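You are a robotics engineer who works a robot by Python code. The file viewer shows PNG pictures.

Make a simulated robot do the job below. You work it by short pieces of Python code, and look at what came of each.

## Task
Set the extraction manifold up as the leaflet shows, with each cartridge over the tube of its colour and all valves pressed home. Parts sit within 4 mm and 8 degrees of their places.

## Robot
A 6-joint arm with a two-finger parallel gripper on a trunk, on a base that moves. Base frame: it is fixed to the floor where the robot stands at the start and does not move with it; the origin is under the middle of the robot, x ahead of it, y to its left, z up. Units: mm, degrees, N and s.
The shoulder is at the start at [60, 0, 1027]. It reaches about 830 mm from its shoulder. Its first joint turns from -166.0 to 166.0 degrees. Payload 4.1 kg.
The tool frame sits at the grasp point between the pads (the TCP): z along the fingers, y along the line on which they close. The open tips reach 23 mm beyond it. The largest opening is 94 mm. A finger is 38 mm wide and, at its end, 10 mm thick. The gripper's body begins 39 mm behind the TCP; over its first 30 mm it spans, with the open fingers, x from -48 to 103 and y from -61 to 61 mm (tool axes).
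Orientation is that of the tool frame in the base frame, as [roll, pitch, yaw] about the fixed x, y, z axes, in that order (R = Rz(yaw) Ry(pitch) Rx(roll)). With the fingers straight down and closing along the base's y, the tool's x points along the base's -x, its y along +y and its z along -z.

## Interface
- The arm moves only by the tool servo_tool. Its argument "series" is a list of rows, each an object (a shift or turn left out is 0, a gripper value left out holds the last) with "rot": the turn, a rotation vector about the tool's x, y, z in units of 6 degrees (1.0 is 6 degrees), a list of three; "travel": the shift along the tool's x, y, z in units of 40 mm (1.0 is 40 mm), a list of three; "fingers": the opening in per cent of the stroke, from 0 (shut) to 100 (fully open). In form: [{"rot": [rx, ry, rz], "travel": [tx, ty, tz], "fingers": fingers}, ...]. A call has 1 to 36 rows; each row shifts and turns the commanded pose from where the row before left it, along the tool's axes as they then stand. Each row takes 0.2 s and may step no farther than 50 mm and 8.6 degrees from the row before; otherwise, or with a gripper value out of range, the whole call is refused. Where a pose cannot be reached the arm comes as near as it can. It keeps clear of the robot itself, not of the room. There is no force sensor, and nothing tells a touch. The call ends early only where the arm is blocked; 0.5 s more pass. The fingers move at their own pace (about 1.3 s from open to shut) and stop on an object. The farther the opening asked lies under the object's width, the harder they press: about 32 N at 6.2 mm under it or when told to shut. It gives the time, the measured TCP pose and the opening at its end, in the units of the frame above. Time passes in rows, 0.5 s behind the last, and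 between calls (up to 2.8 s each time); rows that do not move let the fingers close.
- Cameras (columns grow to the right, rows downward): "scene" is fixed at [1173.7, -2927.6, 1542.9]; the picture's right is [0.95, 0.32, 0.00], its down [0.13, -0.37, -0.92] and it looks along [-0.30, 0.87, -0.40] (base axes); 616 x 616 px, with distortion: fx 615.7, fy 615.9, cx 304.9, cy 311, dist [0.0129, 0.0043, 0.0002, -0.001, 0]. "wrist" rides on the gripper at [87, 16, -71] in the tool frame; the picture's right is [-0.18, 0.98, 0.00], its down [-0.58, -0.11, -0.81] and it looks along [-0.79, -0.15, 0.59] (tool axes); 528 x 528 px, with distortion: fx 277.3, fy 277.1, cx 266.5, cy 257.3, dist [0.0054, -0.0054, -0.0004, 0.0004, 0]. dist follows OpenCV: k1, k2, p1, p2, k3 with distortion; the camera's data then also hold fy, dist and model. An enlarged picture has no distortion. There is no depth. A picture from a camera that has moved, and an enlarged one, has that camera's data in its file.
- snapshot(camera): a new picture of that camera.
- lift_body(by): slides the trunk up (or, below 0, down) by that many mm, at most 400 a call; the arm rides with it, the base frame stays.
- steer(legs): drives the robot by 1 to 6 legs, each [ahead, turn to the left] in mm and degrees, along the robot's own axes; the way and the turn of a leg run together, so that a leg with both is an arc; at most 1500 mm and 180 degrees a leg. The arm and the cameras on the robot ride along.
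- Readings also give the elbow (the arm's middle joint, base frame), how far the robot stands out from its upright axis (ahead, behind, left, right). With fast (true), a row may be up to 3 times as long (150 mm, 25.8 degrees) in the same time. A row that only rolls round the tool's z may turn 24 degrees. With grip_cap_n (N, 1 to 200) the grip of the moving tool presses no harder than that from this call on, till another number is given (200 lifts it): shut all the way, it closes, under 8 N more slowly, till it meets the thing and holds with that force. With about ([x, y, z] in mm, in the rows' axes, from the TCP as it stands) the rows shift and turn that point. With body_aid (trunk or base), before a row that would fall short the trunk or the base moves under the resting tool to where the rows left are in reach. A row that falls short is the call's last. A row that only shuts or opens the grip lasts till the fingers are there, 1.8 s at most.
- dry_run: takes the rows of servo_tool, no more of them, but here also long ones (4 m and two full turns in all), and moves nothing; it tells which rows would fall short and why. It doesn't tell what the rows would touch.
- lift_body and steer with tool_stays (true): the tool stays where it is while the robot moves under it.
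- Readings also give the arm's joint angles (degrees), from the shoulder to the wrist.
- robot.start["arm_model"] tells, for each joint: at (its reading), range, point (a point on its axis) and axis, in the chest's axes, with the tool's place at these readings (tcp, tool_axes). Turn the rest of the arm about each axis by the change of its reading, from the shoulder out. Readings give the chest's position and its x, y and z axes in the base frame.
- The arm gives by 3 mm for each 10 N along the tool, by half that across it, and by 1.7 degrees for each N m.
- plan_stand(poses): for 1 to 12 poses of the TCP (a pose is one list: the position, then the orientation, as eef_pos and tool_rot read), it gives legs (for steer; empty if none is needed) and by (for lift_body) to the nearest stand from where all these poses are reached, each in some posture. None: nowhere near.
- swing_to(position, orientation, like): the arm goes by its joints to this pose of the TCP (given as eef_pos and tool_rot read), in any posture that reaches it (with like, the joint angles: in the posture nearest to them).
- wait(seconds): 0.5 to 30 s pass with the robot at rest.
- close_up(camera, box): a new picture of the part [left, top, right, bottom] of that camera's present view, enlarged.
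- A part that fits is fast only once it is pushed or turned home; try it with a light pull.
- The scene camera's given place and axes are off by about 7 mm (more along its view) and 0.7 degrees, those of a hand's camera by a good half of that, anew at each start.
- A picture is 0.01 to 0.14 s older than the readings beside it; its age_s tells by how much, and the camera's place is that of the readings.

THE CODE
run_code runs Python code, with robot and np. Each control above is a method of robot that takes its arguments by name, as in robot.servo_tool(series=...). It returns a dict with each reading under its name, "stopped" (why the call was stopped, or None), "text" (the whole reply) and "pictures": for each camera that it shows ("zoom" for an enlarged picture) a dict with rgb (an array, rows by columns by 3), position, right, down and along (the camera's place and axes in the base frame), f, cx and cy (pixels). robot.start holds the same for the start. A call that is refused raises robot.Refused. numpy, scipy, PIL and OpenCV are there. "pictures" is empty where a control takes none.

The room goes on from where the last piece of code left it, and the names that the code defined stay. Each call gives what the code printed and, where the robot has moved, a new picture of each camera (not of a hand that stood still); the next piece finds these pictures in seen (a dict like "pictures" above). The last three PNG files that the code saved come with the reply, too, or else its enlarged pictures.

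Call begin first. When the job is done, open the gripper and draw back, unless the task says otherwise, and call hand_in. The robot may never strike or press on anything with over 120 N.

Request:
begin()

```text
The code runs in /workdir/runs/start0.
t: 0.0
eef_pos: [319.0, -266.3, 1062.8]
tool_rot: [179.9, 0.0, 180.0]
grip_width: 94.1
joint angles: [45.8, 2.1, 0.0, 110.9, 0.0, 67.0, -45.8]
elbow: [92.4, -36.5, 1339.0]
trunk travel left (down, up): [-457.0, 133.0]
robot x, y, heading: [-0.5, -2.1, -0.2]
stands out: [372.0, 255.0, 283.0, 328.0]
chest position: [-0.8, -0.8, 1026.9]
chest axes: [[1.0, 0.0, 0.0], [0.0, 1.0, 0.0], [0.0, 0.0, 1.0]]
at 0 s; pictures: scene, wrist
```

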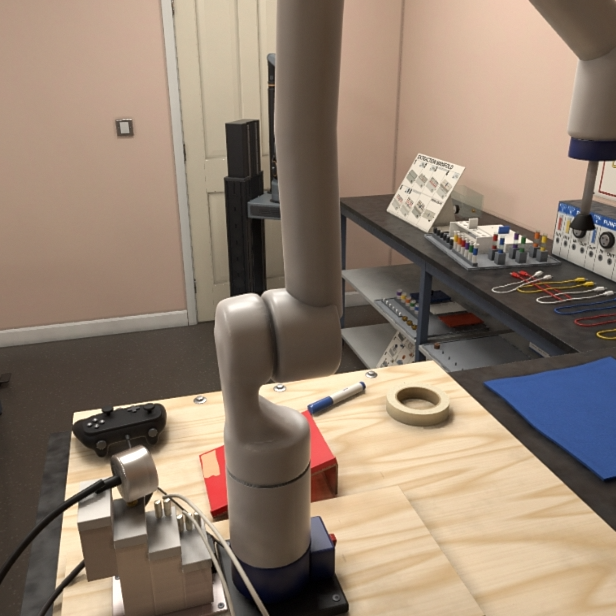

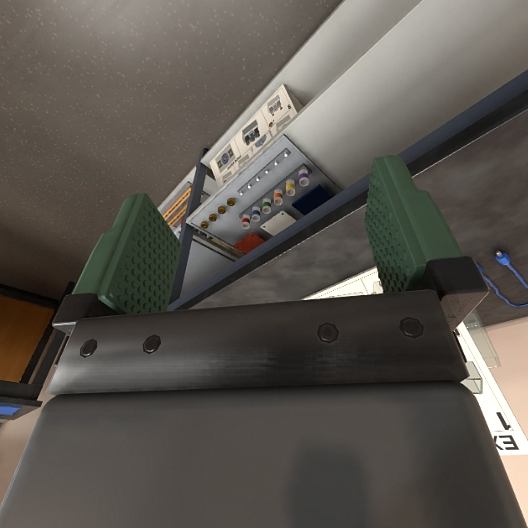

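```python
import pprint
s=robot.start
for k,v in s.items():
    if k!='pictures': print(k, v)
for c,p in s['pictures'].items():
    print(c,{k:v for k,v in p.items() if k!='rgb'})
r=robot.close_up(camera='scene',box=[380,140,490,250])
r=robot.close_up(camera='scene',box=[420,170,570,290])
r=robot.close_up(camera='scene',box=[200,30,480,380])
```

```text
stopped None
text t: 0.0
eef_pos: [319.0, -266.3, 1062.8]
tool_rot: [179.9, 0.0, 180.0]
grip_width: 94.1
joint angles: [45.8, 2.1, 0.0, 110.9, 0.0, 67.0, -45.8]
elbow: [92.4, -36.5, 1339.0]
trunk travel left (down, up): [-457.0, 133.0]
robot x, y, heading: [-0.5, -2.1, -0.2]
stands out: [372.0, 255.0, 283.0, 328.0]
chest position: [-0.8, -0.8, 1026.9]
chest axes: [[1.0, 0.0, 0.0], [0.0, 1.0, 0.0], [0.0, 0.0, 1.0]]
t 0.0
eef_pos [319.0, -266.3, 1062.8]
tool_rot [179.9, 0.0, 180.0]
grip_width 94.1
joint angles [45.8, 2.1, 0.0, 110.9, 0.0, 67.0, -45.8]
elbow [92.4, -36.5, 1339.0]
trunk travel left (down, up) [-457.0, 133.0]
robot x, y, heading [-0.5, -2.1, -0.2]
stands out [372.0, 255.0, 283.0, 328.0]
chest position [-0.8, -0.8, 1026.9]
chest axes [[1.0, 0.0, 0.0], [0.0, 1.0, 0.0], [0.0, 0.0, 1.0]]
arm_model {'at': [45.83, 2.14, 0.0, 110.89, 0.0, 66.97, -45.84], 'range': [[-164.0, 164.0], [-84.0, 118.0], [0.0, 0.0], [2.0, 147.0], [-164.0, 164.0], [-115.0, 115.0], [-172.0, 172.0]], 'point': [[60.0, 0.0, -160.8], [60.0, 0.0, 0.1], [62.5, -2.5, 93.6], [93.4, -34.4, 310.7], [172.4, -115.7, 301.8], [319.2, -266.9, 212.2], [319.2, -266.9, 142.2]], 'axis': [[0.0, 0.0, -1.0], [0.7173, 0.6967, 0.0], [0.0, 0.0, 0.0], [0.7173, 0.6967, 0.0], [0.6412, -0.6601, -0.3913], [0.7173, 0.6967, -0.0001], [-0.0001, 0.0, -1.0]], 'slides': [False, False, False, False, False, False, False], 'tcp': [319.2, -266.9, 35.2], 'tool_axes': [[-1.0, -0.0001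, 0.0001], [-0.0001, 1.0, 0.0], [-0.0001, 0.0, -1.0]]}
scene {'position': array([ 1173.7, -2927.6,  1542.9]), 'right': array([0.9468, 0.322 , 0.    ]), 'down': array([ 0.1274, -0.3745, -0.9184]), 'along': array([-0.2957,  0.8695, -0.3956]), 'f': 615.7, 'cx': 304.9, 'cy': 311.0, 'fy': 615.9, 'dist': array([ 0.0129,  0.0043,  0.0002, -0.001 ,  0.    ]), 'model': 'radial', 'age_s': 0.111}
wrist {'position': array([ 233. , -250.1, 1134.6]), 'right': array([ 0.1834,  0.983 , -0.0015]), 'down': array([ 0.5818, -0.1074,  0.8063]), 'along': array([ 0.7924, -0.1488, -0.5916]), 'f': 277.3, 'cx': 266.5, 'cy': 257.3, 'fy': 277.1, 'dist': array([ 0.0054, -0.0054, -0.0004,  0.0004,  0.    ]), 'model': 'radial', 'age_s': 0.025}
at 0 s; pictures: 002_zoom.png, 003_zoom.png, 004_zoom.png
```

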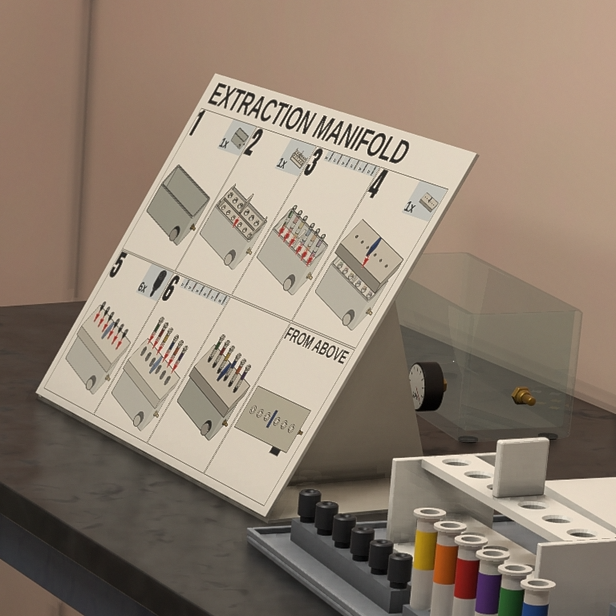

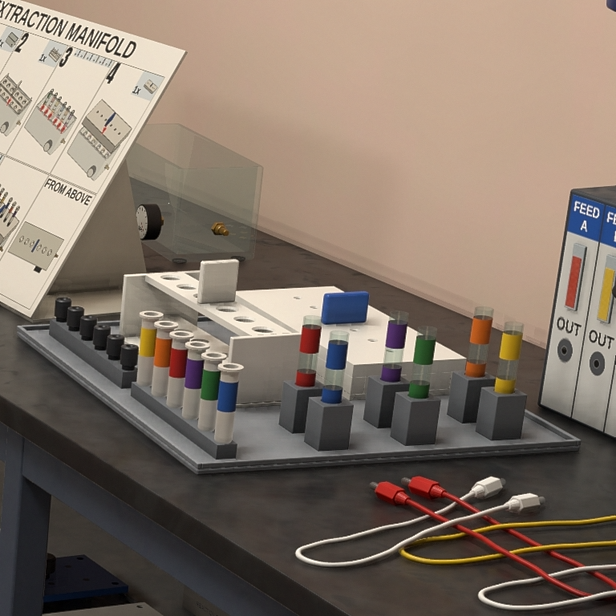

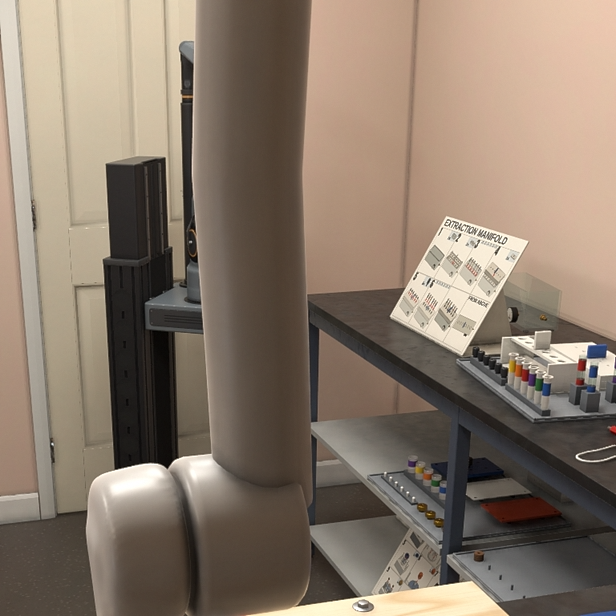

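```python
import cv2, json
from PIL import Image
from scipy.spatial.transform import Rotation as Rot
np.set_printoptions(precision=1,suppress=True,linewidth=160)
def camR(p): return np.array([p['right'],p['down'],p['along']]).T
def ray(p,u,v):
    K=np.array([[p['f'],0,p['cx']],[0,p.get('fy',p['f']),p['cy']],[0,0,1.]])
    d=p.get('dist',None)
    if d is None: d=np.zeros(5)
    xy=cv2.undistortPoints(np.array([[[u,v]]],float),K,np.array(d,float))[0,0]
    r=camR(p)@np.array([xy[0],xy[1],1.]); return np.array(p['position'],float), r/np.linalg.norm(r)
def onz(p,u,v,z):
    o,r=ray(p,u,v); return o+r*(z-o[2])/r[2]
def proj(p,X):
    X=np.atleast_2d(np.array(X,float))
    K=np.array([[p['f'],0,p['cx']],[0,p.get('fy',p['f']),p['cy']],[0,0,1.]])
    d=p.get('dist',None)
    if d is None: d=np.zeros(5)
    Xc=(X-p['position'])@camR(p)
    uv,_=cv2.projectPoints(Xc,np.zeros(3),np.zeros(3),K,np.array(d,float))
    return uv[:,0,:]
def tri(obs):
    A=np.zeros((3,3));b=np.zeros(3)
    rs=[ray(*o) for o in obs]
    for o,r in rs:
        M=np.eye(3)-np.outer(r,r);A+=M;b+=M@o
    X=np.linalg.solve(A,b)
    return X,[float(np.linalg.norm(np.cross(X-o,r))) for o,r in rs]
S0=robot.start['pictures']['scene'];W0=robot.start['pictures']['wrist']
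for z in (700,750,800,850,900):
    print(z,[onz(S0,*q,z) for q in [(341,199),(430,262),(540,335),(387,212),(428,232),(468,268),(560,262)]], [onz(W0,*q,z) for q in [(175,310),(527,97)]])
print(proj(S0,[[0,0,0],[0,0,1027],[319,-266,1062]]))
Image.fromarray(W0['rgb']).resize((1056,1056),Image.LANCZOS).save('w.png')
```

```text
700 [array([202.9, 598.6, 700. ]), array([ 877.2, -406.5,  700. ]), array([ 1311.4, -1016.8,   700. ]), array([528.2, 378.1, 700. ]), array([801.3,  51.4, 700. ]), array([1036.8, -433.4,  700. ]), array([1398.4, -229.9,  700. ])] [array([1069.5, -740.1,  700. ]), array([490.8,  93.1, 700. ])]
750 [array([260.5, 389.5, 750. ]), array([ 894.8, -556. ,  750. ]), array([ 1303.3, -1130.1,   750. ]), array([566.5, 182. , 750. ]), array([ 823.4, -125.3,  750. ]), array([1045. , -581.3,  750. ]), array([1385.1, -389.9,  750. ])] [array([ 973.2, -683.7,  750. ]), array([461.1,  53.6, 750. ])]
800 [array([318.1, 180.3, 800. ]), array([ 912.4, -705.6,  800. ]), array([ 1295.1, -1243.5,   800. ]), array([604.8, -14.1, 800. ]), array([ 845.5, -302. ,  800. ]), array([1053.1, -729.3,  800. ]), array([1371.8, -550. ,  800. ])] [array([ 877. , -627.4,  800. ]), array([431.5,  14.1, 800. ])]
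850 [array([375.6, -28.9, 850. ]), array([ 930. , -855.1,  850. ]), array([ 1286.9, -1356.8,   850. ]), array([ 643.1, -210.2,  850. ]), array([ 867.6, -478.7,  850. ]), array([1061.2, -877.2,  850. ]), array([1358.4, -710. ,  850. ])] [array([ 780.8, -571. ,  850. ]), array([401.8, -25.3, 850. ])]
900 [array([ 433.2, -238.1,  900. ]), array([  947.6, -1004.7,   900. ]), array([ 1278.7, -1470.2,   900. ]), array([ 681.4, -406.3,  900. ]), array([ 889.7, -655.4,  900. ]), array([ 1069.3, -1025.2,   900. ]), array([1345.1, -870. ,  900. ])] [array([ 684.5, -514.6,  900. ]), array([372.2, -64.8, 900. ])]
[[275.3 341.1]
 [271.3 157.3]
 [315.5 162.6]]
at 0 s; pictures: w.png
```

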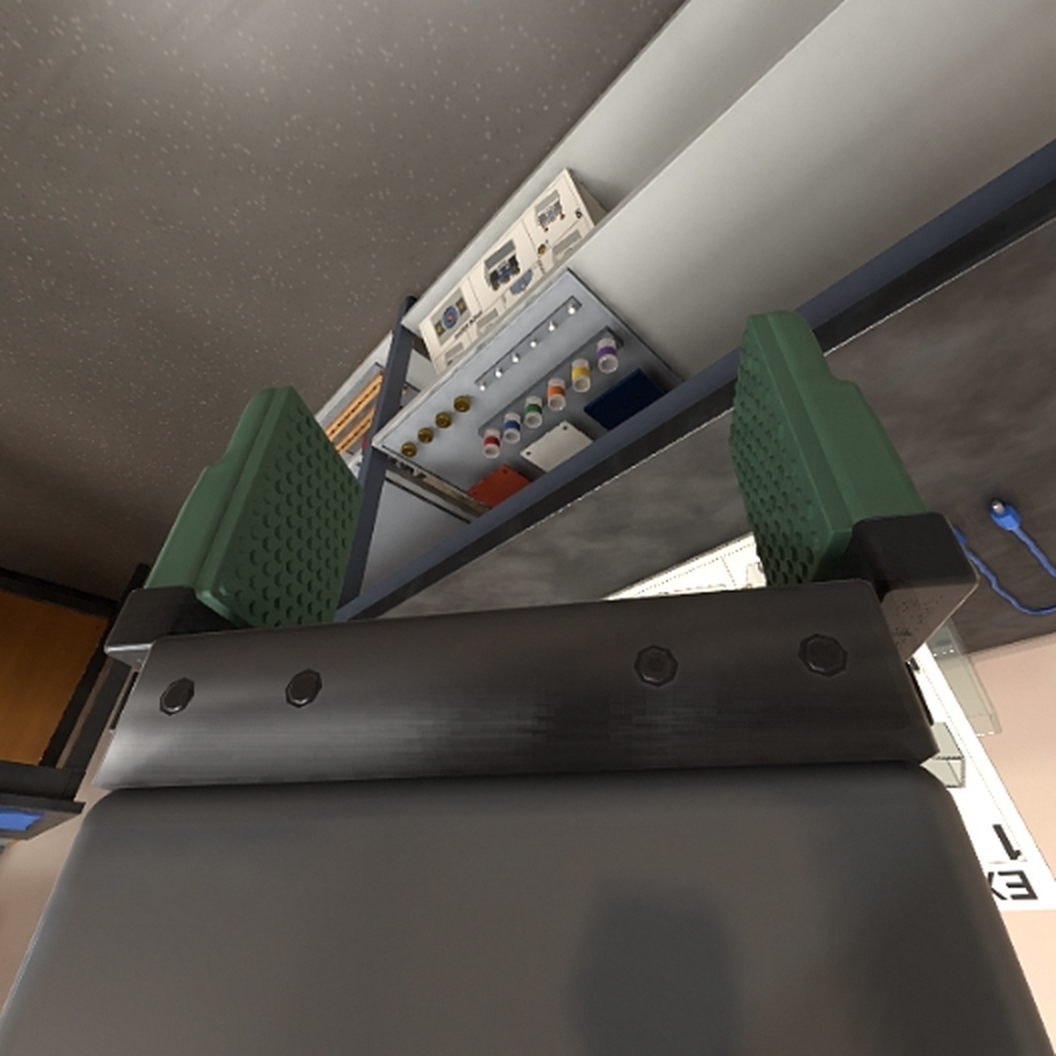

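```python
AM=robot.start['arm_model']
last=dict(robot.start)
def Rof(rpy): return Rot.from_euler('xyz',rpy,degrees=True).as_matrix()
def rpyof(R): return Rot.from_matrix(R).as_euler('xyz',degrees=True)
def upd(r):
    global last
    last=r
    if r.get('stopped'): print('STOPPED:',r['stopped'])
    return r
def cur(): return np.array(last['eef_pos'],float),Rof(last['tool_rot'])
def st():
    print('t',last['t'],'pos',last['eef_pos'],'rot',last['tool_rot'],'grip',last['grip_width'],'q',last['joint angles'],'base',last['robot x, y, heading'],'chest',last['chest position'])
def rows_between(p0,R0,p1,R1,step=40,astep=7,fingers=None,n=None):
    rv=Rot.from_matrix(R0.T@R1).as_rotvec(degrees=True)
    if n is None: n=int(max(1,np.ceil(np.linalg.norm(p1-p0)/step),np.ceil(np.linalg.norm(rv)/astep)))
    rows=[];R=R0
    for i in range(n):
        row={'rot':list(map(float,rv/n/6)),'travel':list(map(float,R.T@(p1-p0)/n/40))}
        if fingers is not None: row['fingers']=fingers
        rows.append(row);R=R@Rot.from_rotvec(rv/n,degrees=True).as_matrix()
    return rows
def Rz(a): return Rot.from_euler('z',a,degrees=True).as_matrix()
def Ry(a): return Rot.from_euler('y',a,degrees=True).as_matrix()
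def Rx(a): return Rot.from_euler('x',a,degrees=True).as_matrix()
RD=np.diag([-1.,1,-1])
def Rtool(yaw,tilt=0,roll=0):
    # tilt>0: fingers lean toward heading 'yaw' (camera is then underneath); tilt<0: fingers lean back, camera looks down
    return Rz(yaw)@Ry(-tilt)@RD@Rz(roll)
def FK(q):
    T=np.eye(4)
    for i in range(7):
        a=np.array(AM['axis'][i]);
        if np.linalg.norm(a)<.5: continue
        a=a/np.linalg.norm(a);pt=np.array(AM['point'][i])
        R=Rot.from_rotvec(a*(q[i]-AM['at'][i]),degrees=True).as_matrix()
        M=np.eye(4);M[:3,:3]=R;M[:3,3]=pt-R@pt;T=T@M
    return T[:3,:3]@np.array(AM['tcp'])+T[:3,3], T[:3,:3]@np.array(AM['tool_axes']).T
print(FK(last['joint angles']), FK([0,0,0,0,0,0,0]))
p,R=cur()
p1=np.array([300,-280,1200.]);R1=Rtool(-45,-35)
rows=rows_between(p,R,p1,R1)
d=robot.dry_run(series=rows);print(d['text'])
```

```text
(array([ 319.2, -266.6,   35.4]), array([[-1.,  0., -0.],
       [ 0.,  1., -0.],
       [ 0., -0., -1.]])) (array([ 60.2,  -0. , 826.1]), array([[ 1.,  0.,  0.],
       [-0.,  1., -0.],
       [-0.,  0.,  1.]]))
would fall short: row 8, 9 (row 8: joint 5 at its end (1 is at the shoulder); short by 8.0 mm and 3.0 degrees; the last pose is in reach with the trunk moved by 100.0 mm; with body_aid the robot looks for a place from which the rows are in reach)
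at 0 s; pictures: scene, wrist
```

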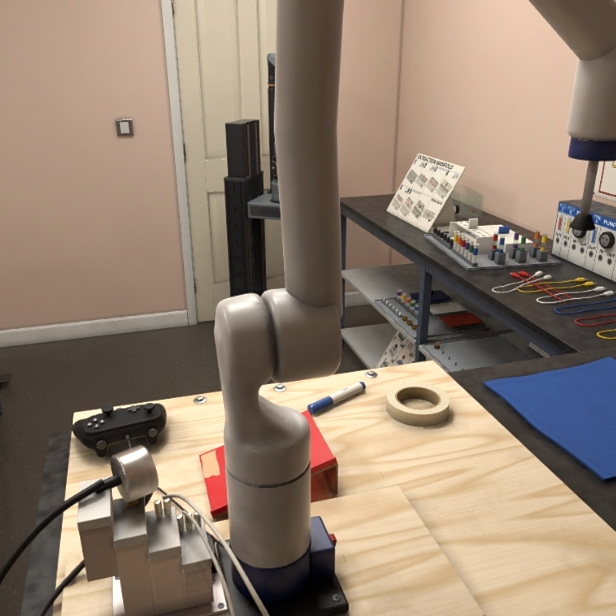

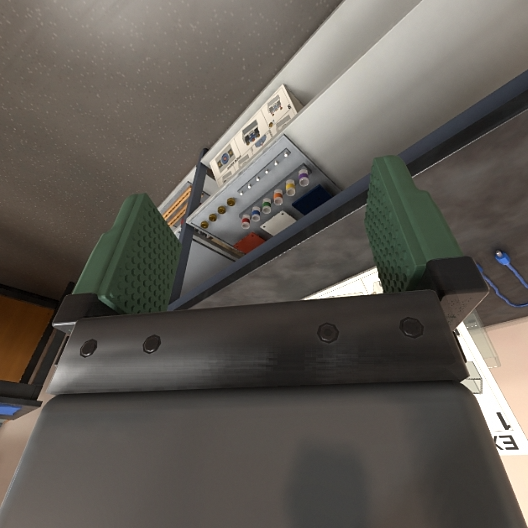

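```python
r=upd(robot.lift_body(by=120));st()
def move(p1,R1=None,step=40,astep=7,fingers=None,check=True,**kw):
    p,R=cur()
    if R1 is None: R1=R
    p1=np.array(p1,float)
    rows=rows_between(p,R,p1,R1,step,astep,fingers)
    if check:
        d=robot.dry_run(series=rows[:36])
        if 'would fall short' in d['text']:
            print('NOT MOVED:',d['text']);return None
    for i in range(0,len(rows),36):
        r=upd(robot.servo_tool(series=rows[i:i+36],**kw))
        if r.get('stopped'): break
    return r
r=move([330,-300,1230],Rtool(-25,10));st()
print(r['text'])
```

```text
t 2.0 pos [319.1, -267.1, 1182.0] rot [179.9, 0.0, 180.0] grip 94.1 q [45.8, 2.2, 0.0, 111.0, 0.0, 66.9, -45.9] base [-0.5, -2.1, -0.2] chest [-0.6, -0.6, 1147.9]
t 3.3 pos [329.5, -300.0, 1230.2] rot [179.9, 10.3, 154.8] grip 94.1 q [50.0, 0.8, 0.0, 104.7, 4.8, 65.3, -26.4] base [-0.5, -2.1, -0.2] chest [-0.7, -0.6, 1147.9]
t: 3.3
eef_pos: [329.5, -300.0, 1230.2]
tool_rot: [179.9, 10.3, 154.8]
grip_width: 94.1
joint angles: [50.0, 0.8, 0.0, 104.7, 4.8, 65.3, -26.4]
elbow: [86.5, -31.8, 1455.8]
joints allow a turn about the tool's z of: [190.0, -140.0]
trunk travel left (down, up): [-577.0, 13.0]
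robot x, y, heading: [-0.5, -2.1, -0.2]
stands out: [374.0, 255.0, 283.0, 364.0]
chest position: [-0.7, -0.6, 1147.9]
chest axes: [[1.0, 0.0, 0.0001], [0.0, 1.0, -0.0001], [-0.0001, 0.0001, 1.0]]
at 3 s; pictures: scene, wrist
```

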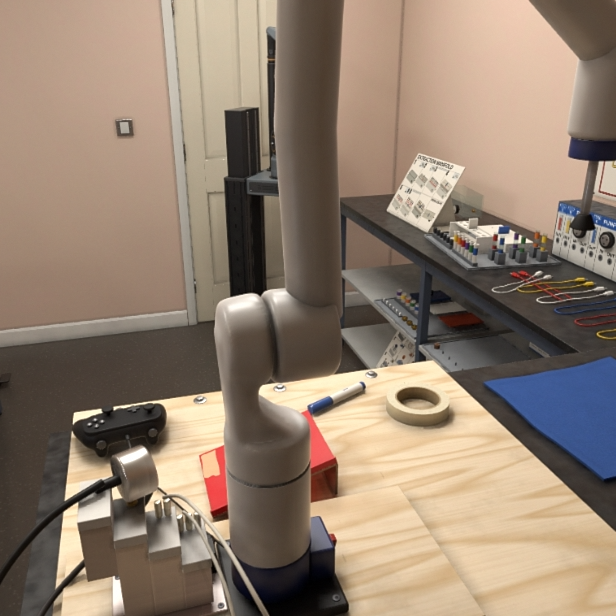

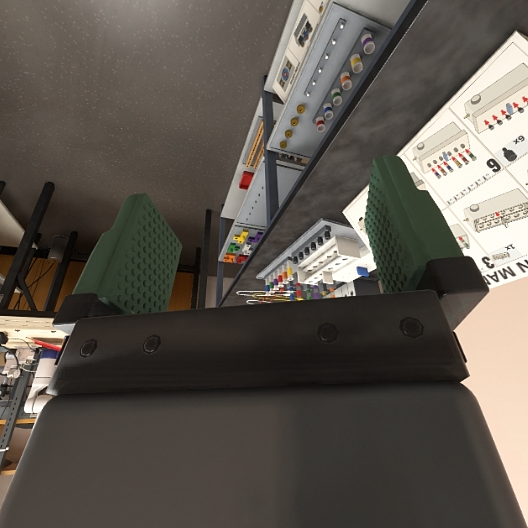

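```python
W1=seen['wrist']
def snap(): return robot.snapshot(camera='wrist')['pictures']['wrist']
def show(p,name='w.png',s=2,rot=True):
    im=Image.fromarray(p['rgb']);
    if rot: im=im.rotate(180)
    im.resize((im.width*s,im.height*s),Image.LANCZOS).save(name)
r=move([330,-280,1230],Rtool(115,-5));st()
W2=snap();show(W2)
```

```text
t 7.9 pos [331.4, -280.0, 1230.3] rot [179.4, -4.9, -64.8] grip 94.1 q [44.9, 0.9, 0.0, 104.2, -2.4, 70.4, -159.5] base [-0.5, -2.1, -0.2] chest [-0.8, -0.6, 1147.9]
at 8 s; pictures: scene, wrist, w.png
```

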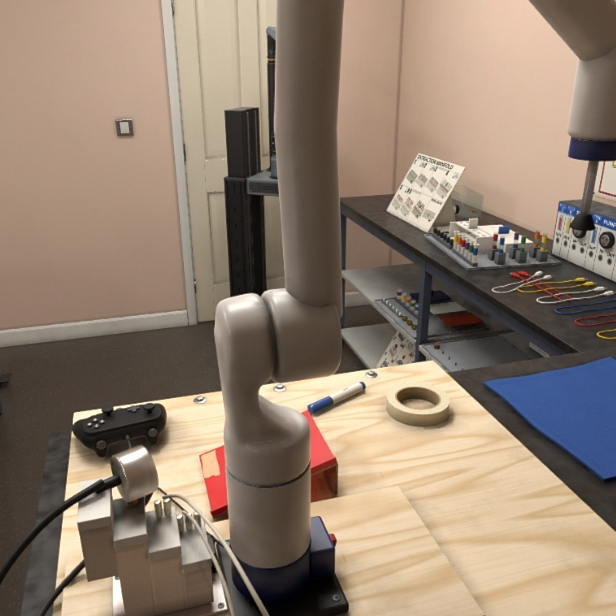

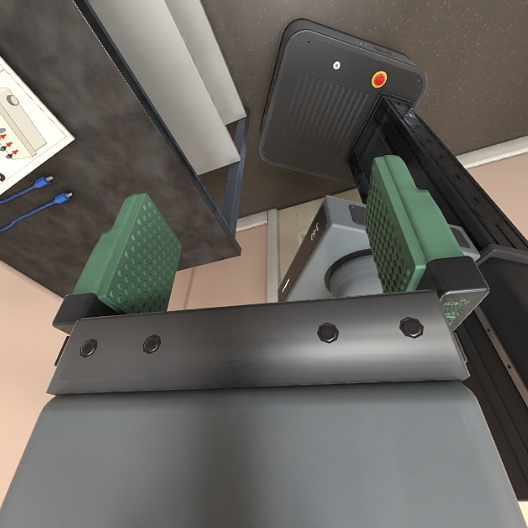

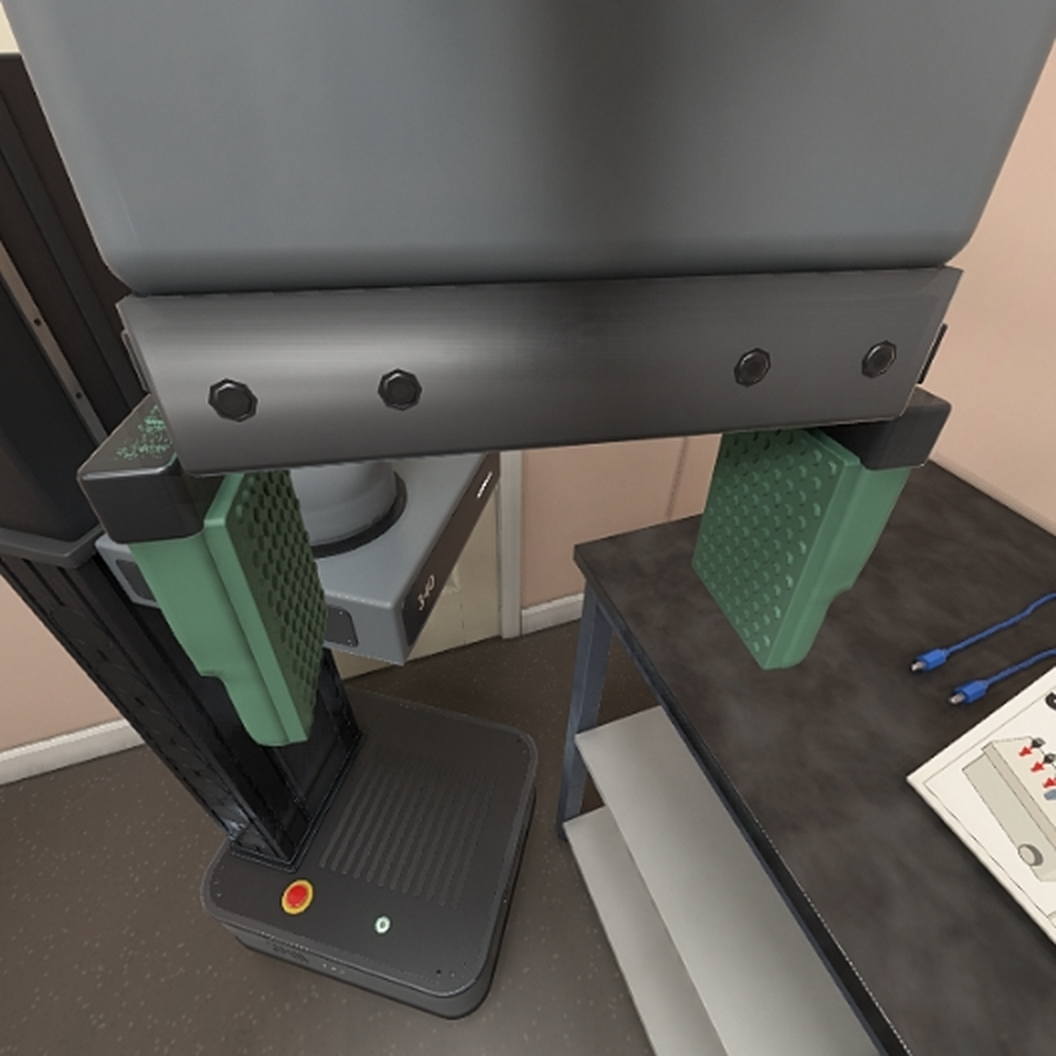

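```python
print(tri([(W2,241,253),(S0,340.5,199.5)]))
# edge points
for z in (800,820,840,860):
    print(z,[onz(W2,*q,z) for q in [(241,253),(79,0)]],[onz(W0,*q,z) for q in [(200,300),(527,97)]],[onz(W1,*q,z) for q in [(223,303),(424,10)]])
for z in (150,200,250):
    print(z,[onz(W2,*q,z) for q in [(260,150),(268,163),(283,42),(300,20),(400,55),(427,85)]])
print(onz(W2,247,115,0))
print(tri([(W0,511,455),(S0,417.5,153)]))
```

```text
(array([287.1, 234. , 780.5]), [13.263161922703603, 13.26316192270343])
800 [array([277.9, 205.5, 800. ]), array([ 587.7, -243.1,  800. ])] [array([ 833.5, -537.5,  800. ]), array([431.5,  14.1, 800. ])] [array([ 1395.9, -1362.3,   800. ]), array([ 552.7, -163.1,  800. ])]
820 [array([280.7, 183.4, 820. ]), array([ 578.4, -247.6,  820. ])] [array([ 797.6, -520.3,  820. ]), array([419.6,  -1.6, 820. ])] [array([ 1348.6, -1316.3,   820. ]), array([ 540.1, -166.4,  820. ])]
840 [array([283.5, 161.4, 840. ]), array([ 569.1, -252.1,  840. ])] [array([ 761.7, -503.1,  840. ]), array([407.8, -17.4, 840. ])] [array([ 1301.3, -1270.2,   840. ]), array([ 527.5, -169.7,  840. ])]
860 [array([286.3, 139.3, 860. ]), array([ 559.8, -256.6,  860. ])] [array([ 725.8, -486. ,  860. ]), array([395.9, -33.2, 860. ])] [array([ 1254. , -1224.1,   860. ]), array([ 515., -173.,  860.])]
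150 [array([231.7, 235.6, 150. ]), array([181.6, 286.9, 150. ]), array([ 247.2, -155.2,  150. ]), array([ 211.4, -223.5,  150. ]), array([-154.1, -223.3,  150. ]), array([-305.7, -168.1,  150. ])]
200 [array([236.8, 210. , 200. ]), array([188.9, 259.1, 200. ]), array([ 251.7, -163.9,  200. ]), array([ 217.3, -229.3,  200. ]), array([-132.4, -229.2,  200. ]), array([-277.5, -176.3,  200. ])]
250 [array([241.9, 184.4, 250. ]), array([196.1, 231.3, 250. ]), array([ 256.1, -172.7,  250. ]), array([ 223.3, -235.1,  250. ]), array([-110.7, -235. ,  250. ]), array([-249.3, -184.5,  250. ])]
[312.6 165.9   0. ]
(array([ 732.3,  -19.6, 1108.7]), [20.29285105297811, 20.292851052978275])
at 8 s; pictures: none, as the robot has not moved
```

```python
r=move([330,-280,1230],Rtool(-20,0));st()
r=move([370,0,1230],Rtool(0,0));st()
r=upd(robot.steer(legs=[[-220,0],[0,-55.2],[720,0],[0,90]]));st();print(r['text'])
W3=snap();show(W3)
```

```text
t 12.3 pos [328.7, -279.6, 1228.8] rot [180.0, 0.3, 160.4] grip 94.1 q [46.2, 3.0, 0.0, 101.8, 0.1, 75.0, -26.5] base [-0.5, -2.1, -0.2] chest [-0.6, -0.7, 1147.9]
t 14.4 pos [370.7, -0.1, 1232.4] rot [-179.9, 0.0, 179.5] grip 94.1 q [0.0, -11.0, 0.0, 115.8, -0.1, 75.3, 0.5] base [-0.5, -2.1, -0.2] chest [-0.8, -0.8, 1147.9]
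t 25.7 pos [492.6, -376.8, 1232.2] rot [179.8, -0.1, -145.4] grip 94.1 q [0.0, -11.0, 0.0, 115.8, 0.1, 75.2, -0.1] base [189.4, -585.9, 34.4] chest [187.9, -585.8, 1147.6]
t: 25.7
eef_pos: [492.6, -376.8, 1232.2]
tool_rot: [179.8, -0.1, -145.4]
grip_width: 94.1
joint angles: [0.0, -11.0, 0.0, 115.8, 0.1, 75.2, -0.1]
elbow: [218.1, -563.4, 1460.6]
trunk travel left (down, up): [-578.0, 12.0]
robot x, y, heading: [189.4, -585.9, 34.4]
stands out: [419.0, 264.0, 283.0, 268.0]
chest position: [187.9, -585.8, 1147.6]
chest axes: [[0.8238, 0.5668, 0.0], [-0.5668, 0.8238, -0.0001], [0.0, 0.0, 1.0]]
at 26 s; pictures: scene, wrist, w.png
```

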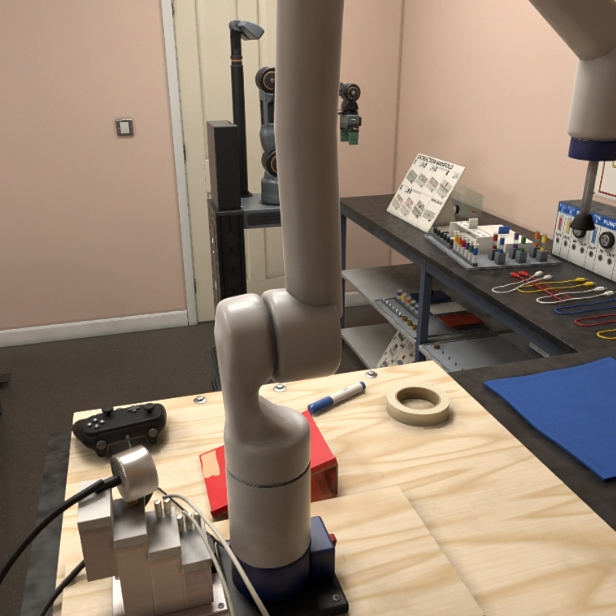

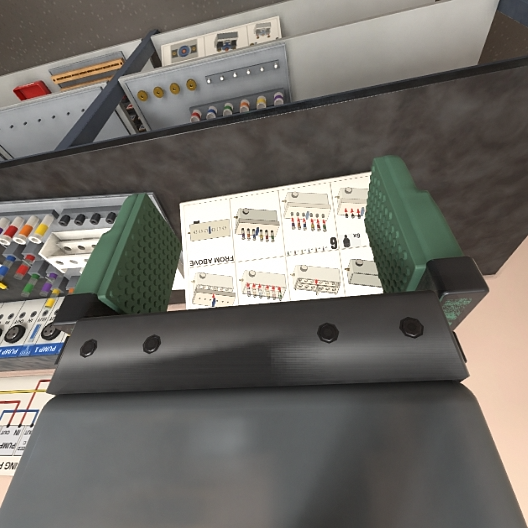

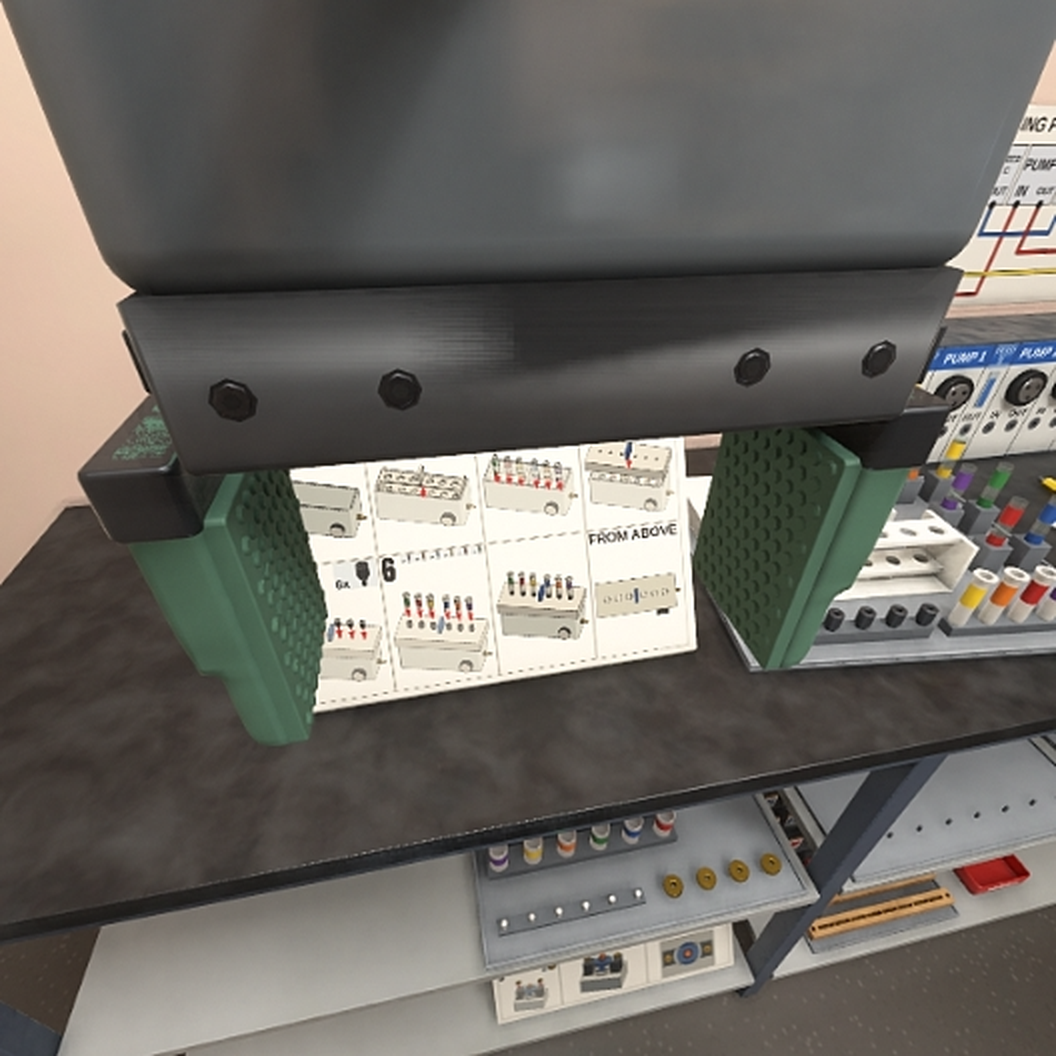

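```python
TH=34.6
B=Rz(TH)
def tob(X): return np.array(X,float)@B   # world -> bench axes
def tow(X): return np.array(X,float)@B.T
for nm,o in [('BR',[(W3,180,203),(S0,427.3,232.5),(W1,342,211)]),('BL',[(W2,75,139),(S0,386.6,210.5),(W1,520,30)]),('traycorner',[(W3,152,193),(S0,424,249-15)])]:
    X,e=tri(o);print(nm,X,tob(X),np.array(e))
print(tob([189.4,-585.9,0]),tob(last['eef_pos']))
for z in (810,830,850): print([tob(onz(W3,*q,z)) for q in [(0,168),(527,64)]])
r=move(tow([230,-590,1110]),Rtool(TH,0));st()
W4=snap();show(W4)
```

```text
BR [ 867.1 -420.6  845.2] [ 474.9 -838.6  845.2] [ 9.5 16.2 11.1]
BL [621.7 -59.9 832.7] [ 477.7 -402.4  832.7] [ 9.1 16.5 14.5]
traycorner [ 857.9 -473.4  845.1] [ 437.3 -876.8  845.1] [8.6 8.6]
[-176.8 -589.8    0. ] [ 191.5 -589.9 1232.2]
[array([  352.8, -1183.8,   810. ]), array([ 346. , -204.9,  810. ])]
[array([  342.8, -1159. ,   830. ]), array([ 336.3, -219.7,  830. ])]
[array([  332.9, -1134.2,   850. ]), array([ 326.6, -234.5,  850. ])]
t 27.0 pos [524.8, -351.9, 1109.7] rot [179.9, -0.1, -145.5] grip 94.1 q [-0.1, 3.8, 0.0, 122.5, 0.1, 53.9, 0.0] base [189.4, -585.9, 34.3] chest [187.6, -585.9, 1147.6]
at 27 s; pictures: scene, wrist, w.png
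```

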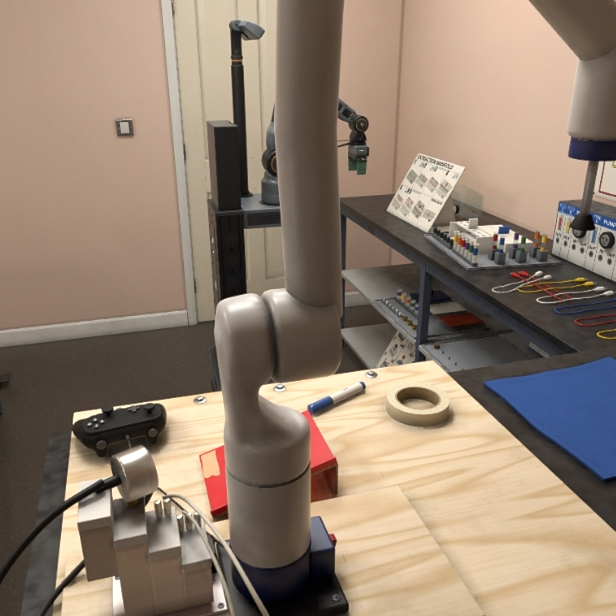

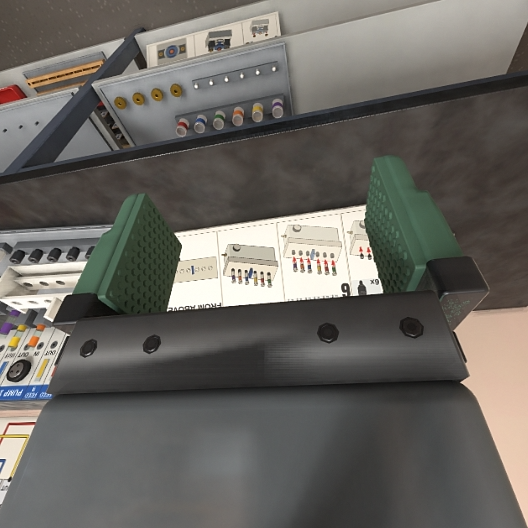

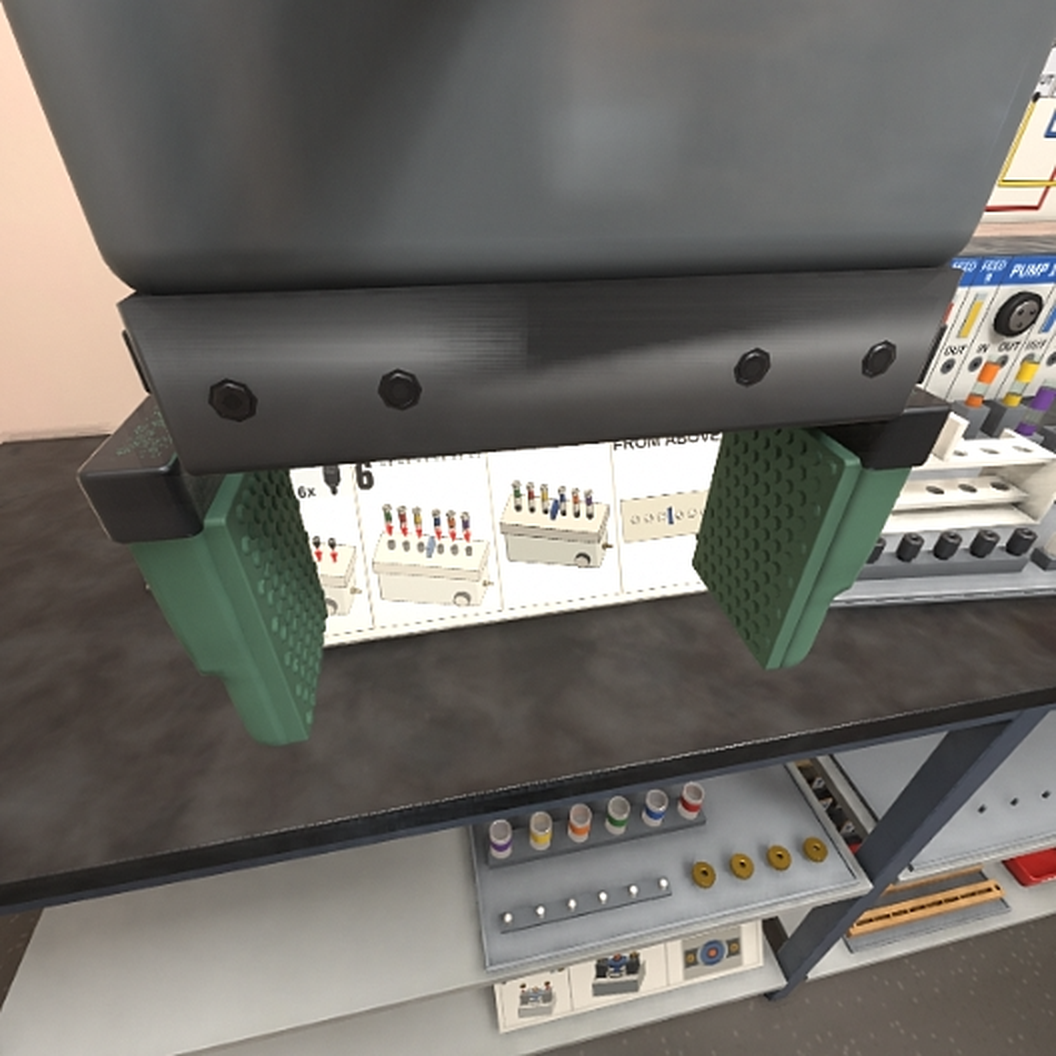

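```python
r=move(tow([300,-620,1150]),Rtool(TH,22));st()
W5=snap();show(W5)
```

```text
t 28.2 pos [598.6, -342.6, 1151.6] rot [-179.9, 22.0, -145.4] grip 94.1 q [5.1, 1.7, 0.0, 119.4, 3.1, 37.0, -7.3] base [189.4, -585.9, 34.4] chest [188.0, -585.7, 1147.6]
at 28 s; pictures: scene, wrist, w.png
```

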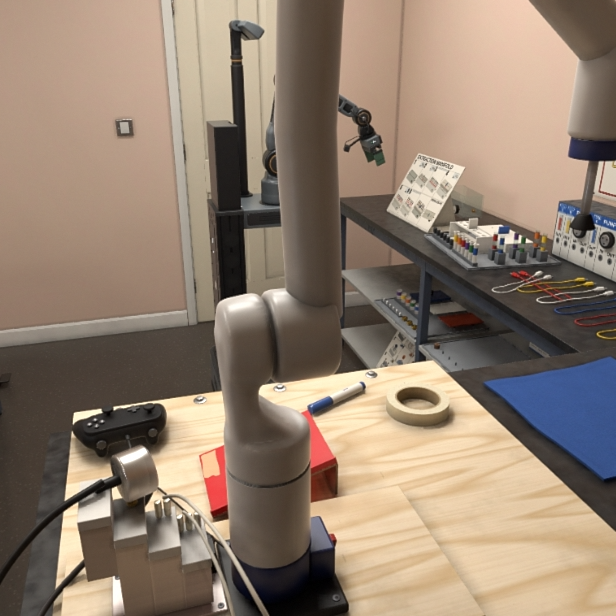

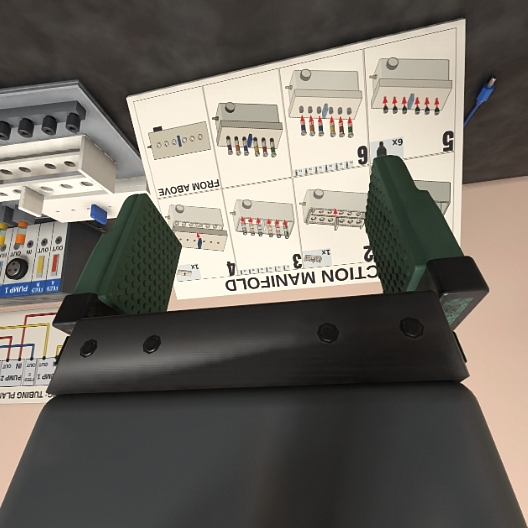

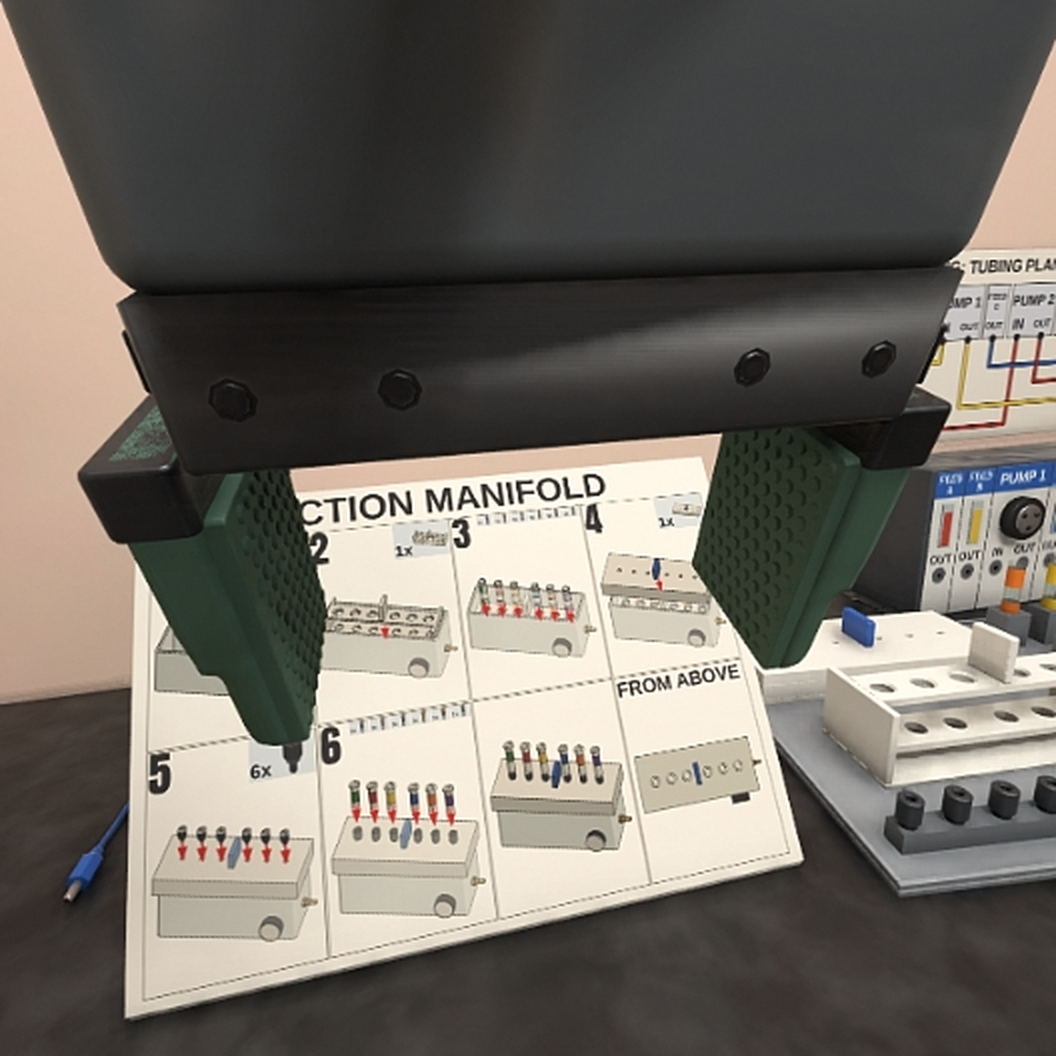

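```python
def zoom(box,cam='wrist'):
    return robot.close_up(camera=cam,box=[int(round(b)) for b in box])['pictures']['zoom']
z=zoom([220,190,310,280]);show(z,'a.png');print({k:v for k,v in z.items() if k!='rgb'},z['rgb'].shape)
z=zoom([278,60,378,175]);show(z,'b.png')
z=zoom([140,70,295,200]);show(z,'c.png')
```

```text
{'position': array([ 502.5, -388.8, 1185.4]), 'right': array([-0.4,  0.9,  0.1]), 'down': array([0.3, 0. , 1. ]), 'along': array([ 0.9,  0.4, -0.3]), 'f': 1626.9, 'cx': 272.8, 'cy': 394.5, 'age_s': 0.03} (528, 528, 3)
at 28 s; pictures: a.png, b.png, c.png
```

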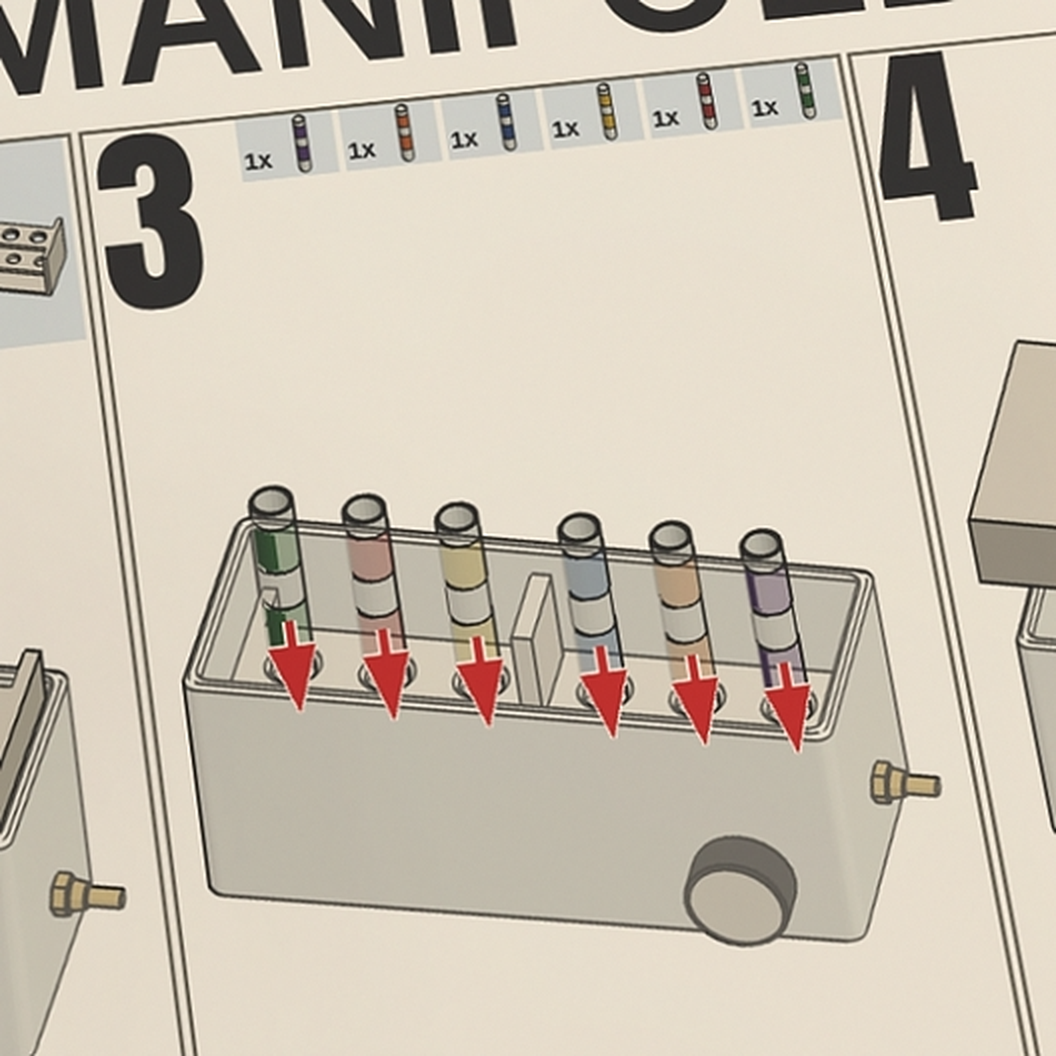

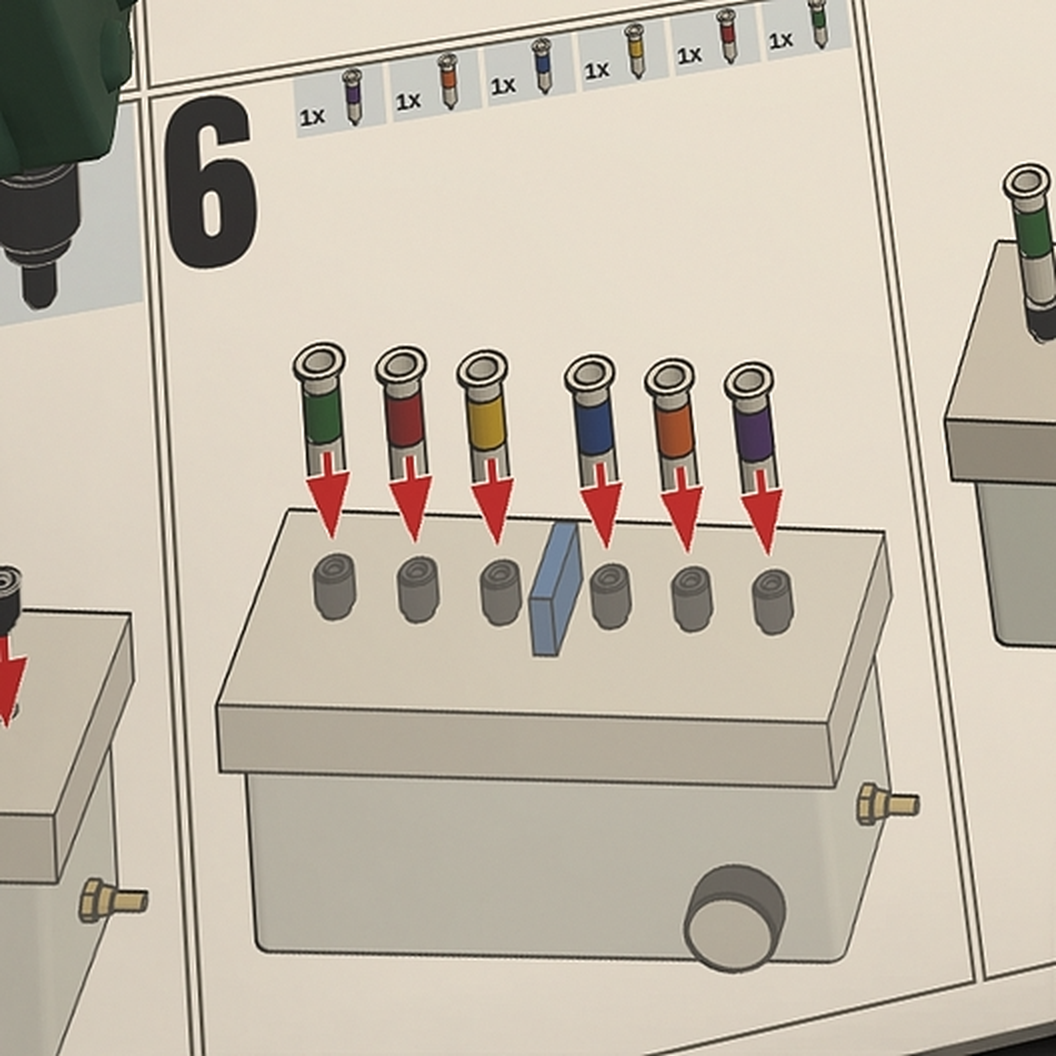

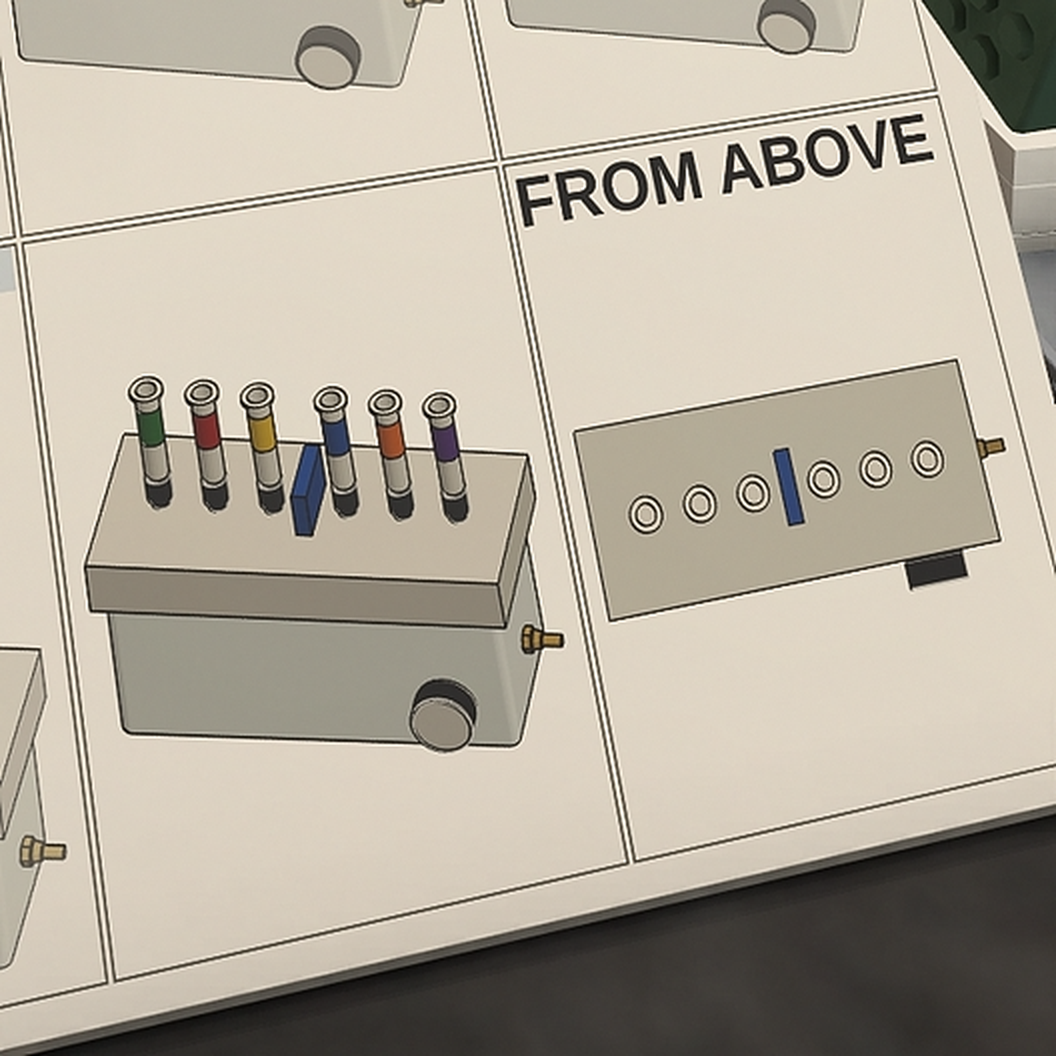

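```python
z=zoom([360,45,470,165]);show(z,'b.png')
r=move(tow([310,-620,1150]),Rtool(TH,34));st()
W6=snap()
z=zoom([290,100,480,270]);show(z,'a.png')
z=zoom([150,130,260,240]);show(z,'c.png')
```

```text
t 29.2 pos [608.2, -335.1, 1150.4] rot [-179.6, 34.1, -145.3] grip 94.1 q [5.0, -0.4, 0.0, 125.4, 7.2, 21.0, -11.2] base [189.4, -585.9, 34.4] chest [187.9, -585.7, 1147.6]
at 29 s; pictures: scene, wrist, b.png, a.png, c.png
```

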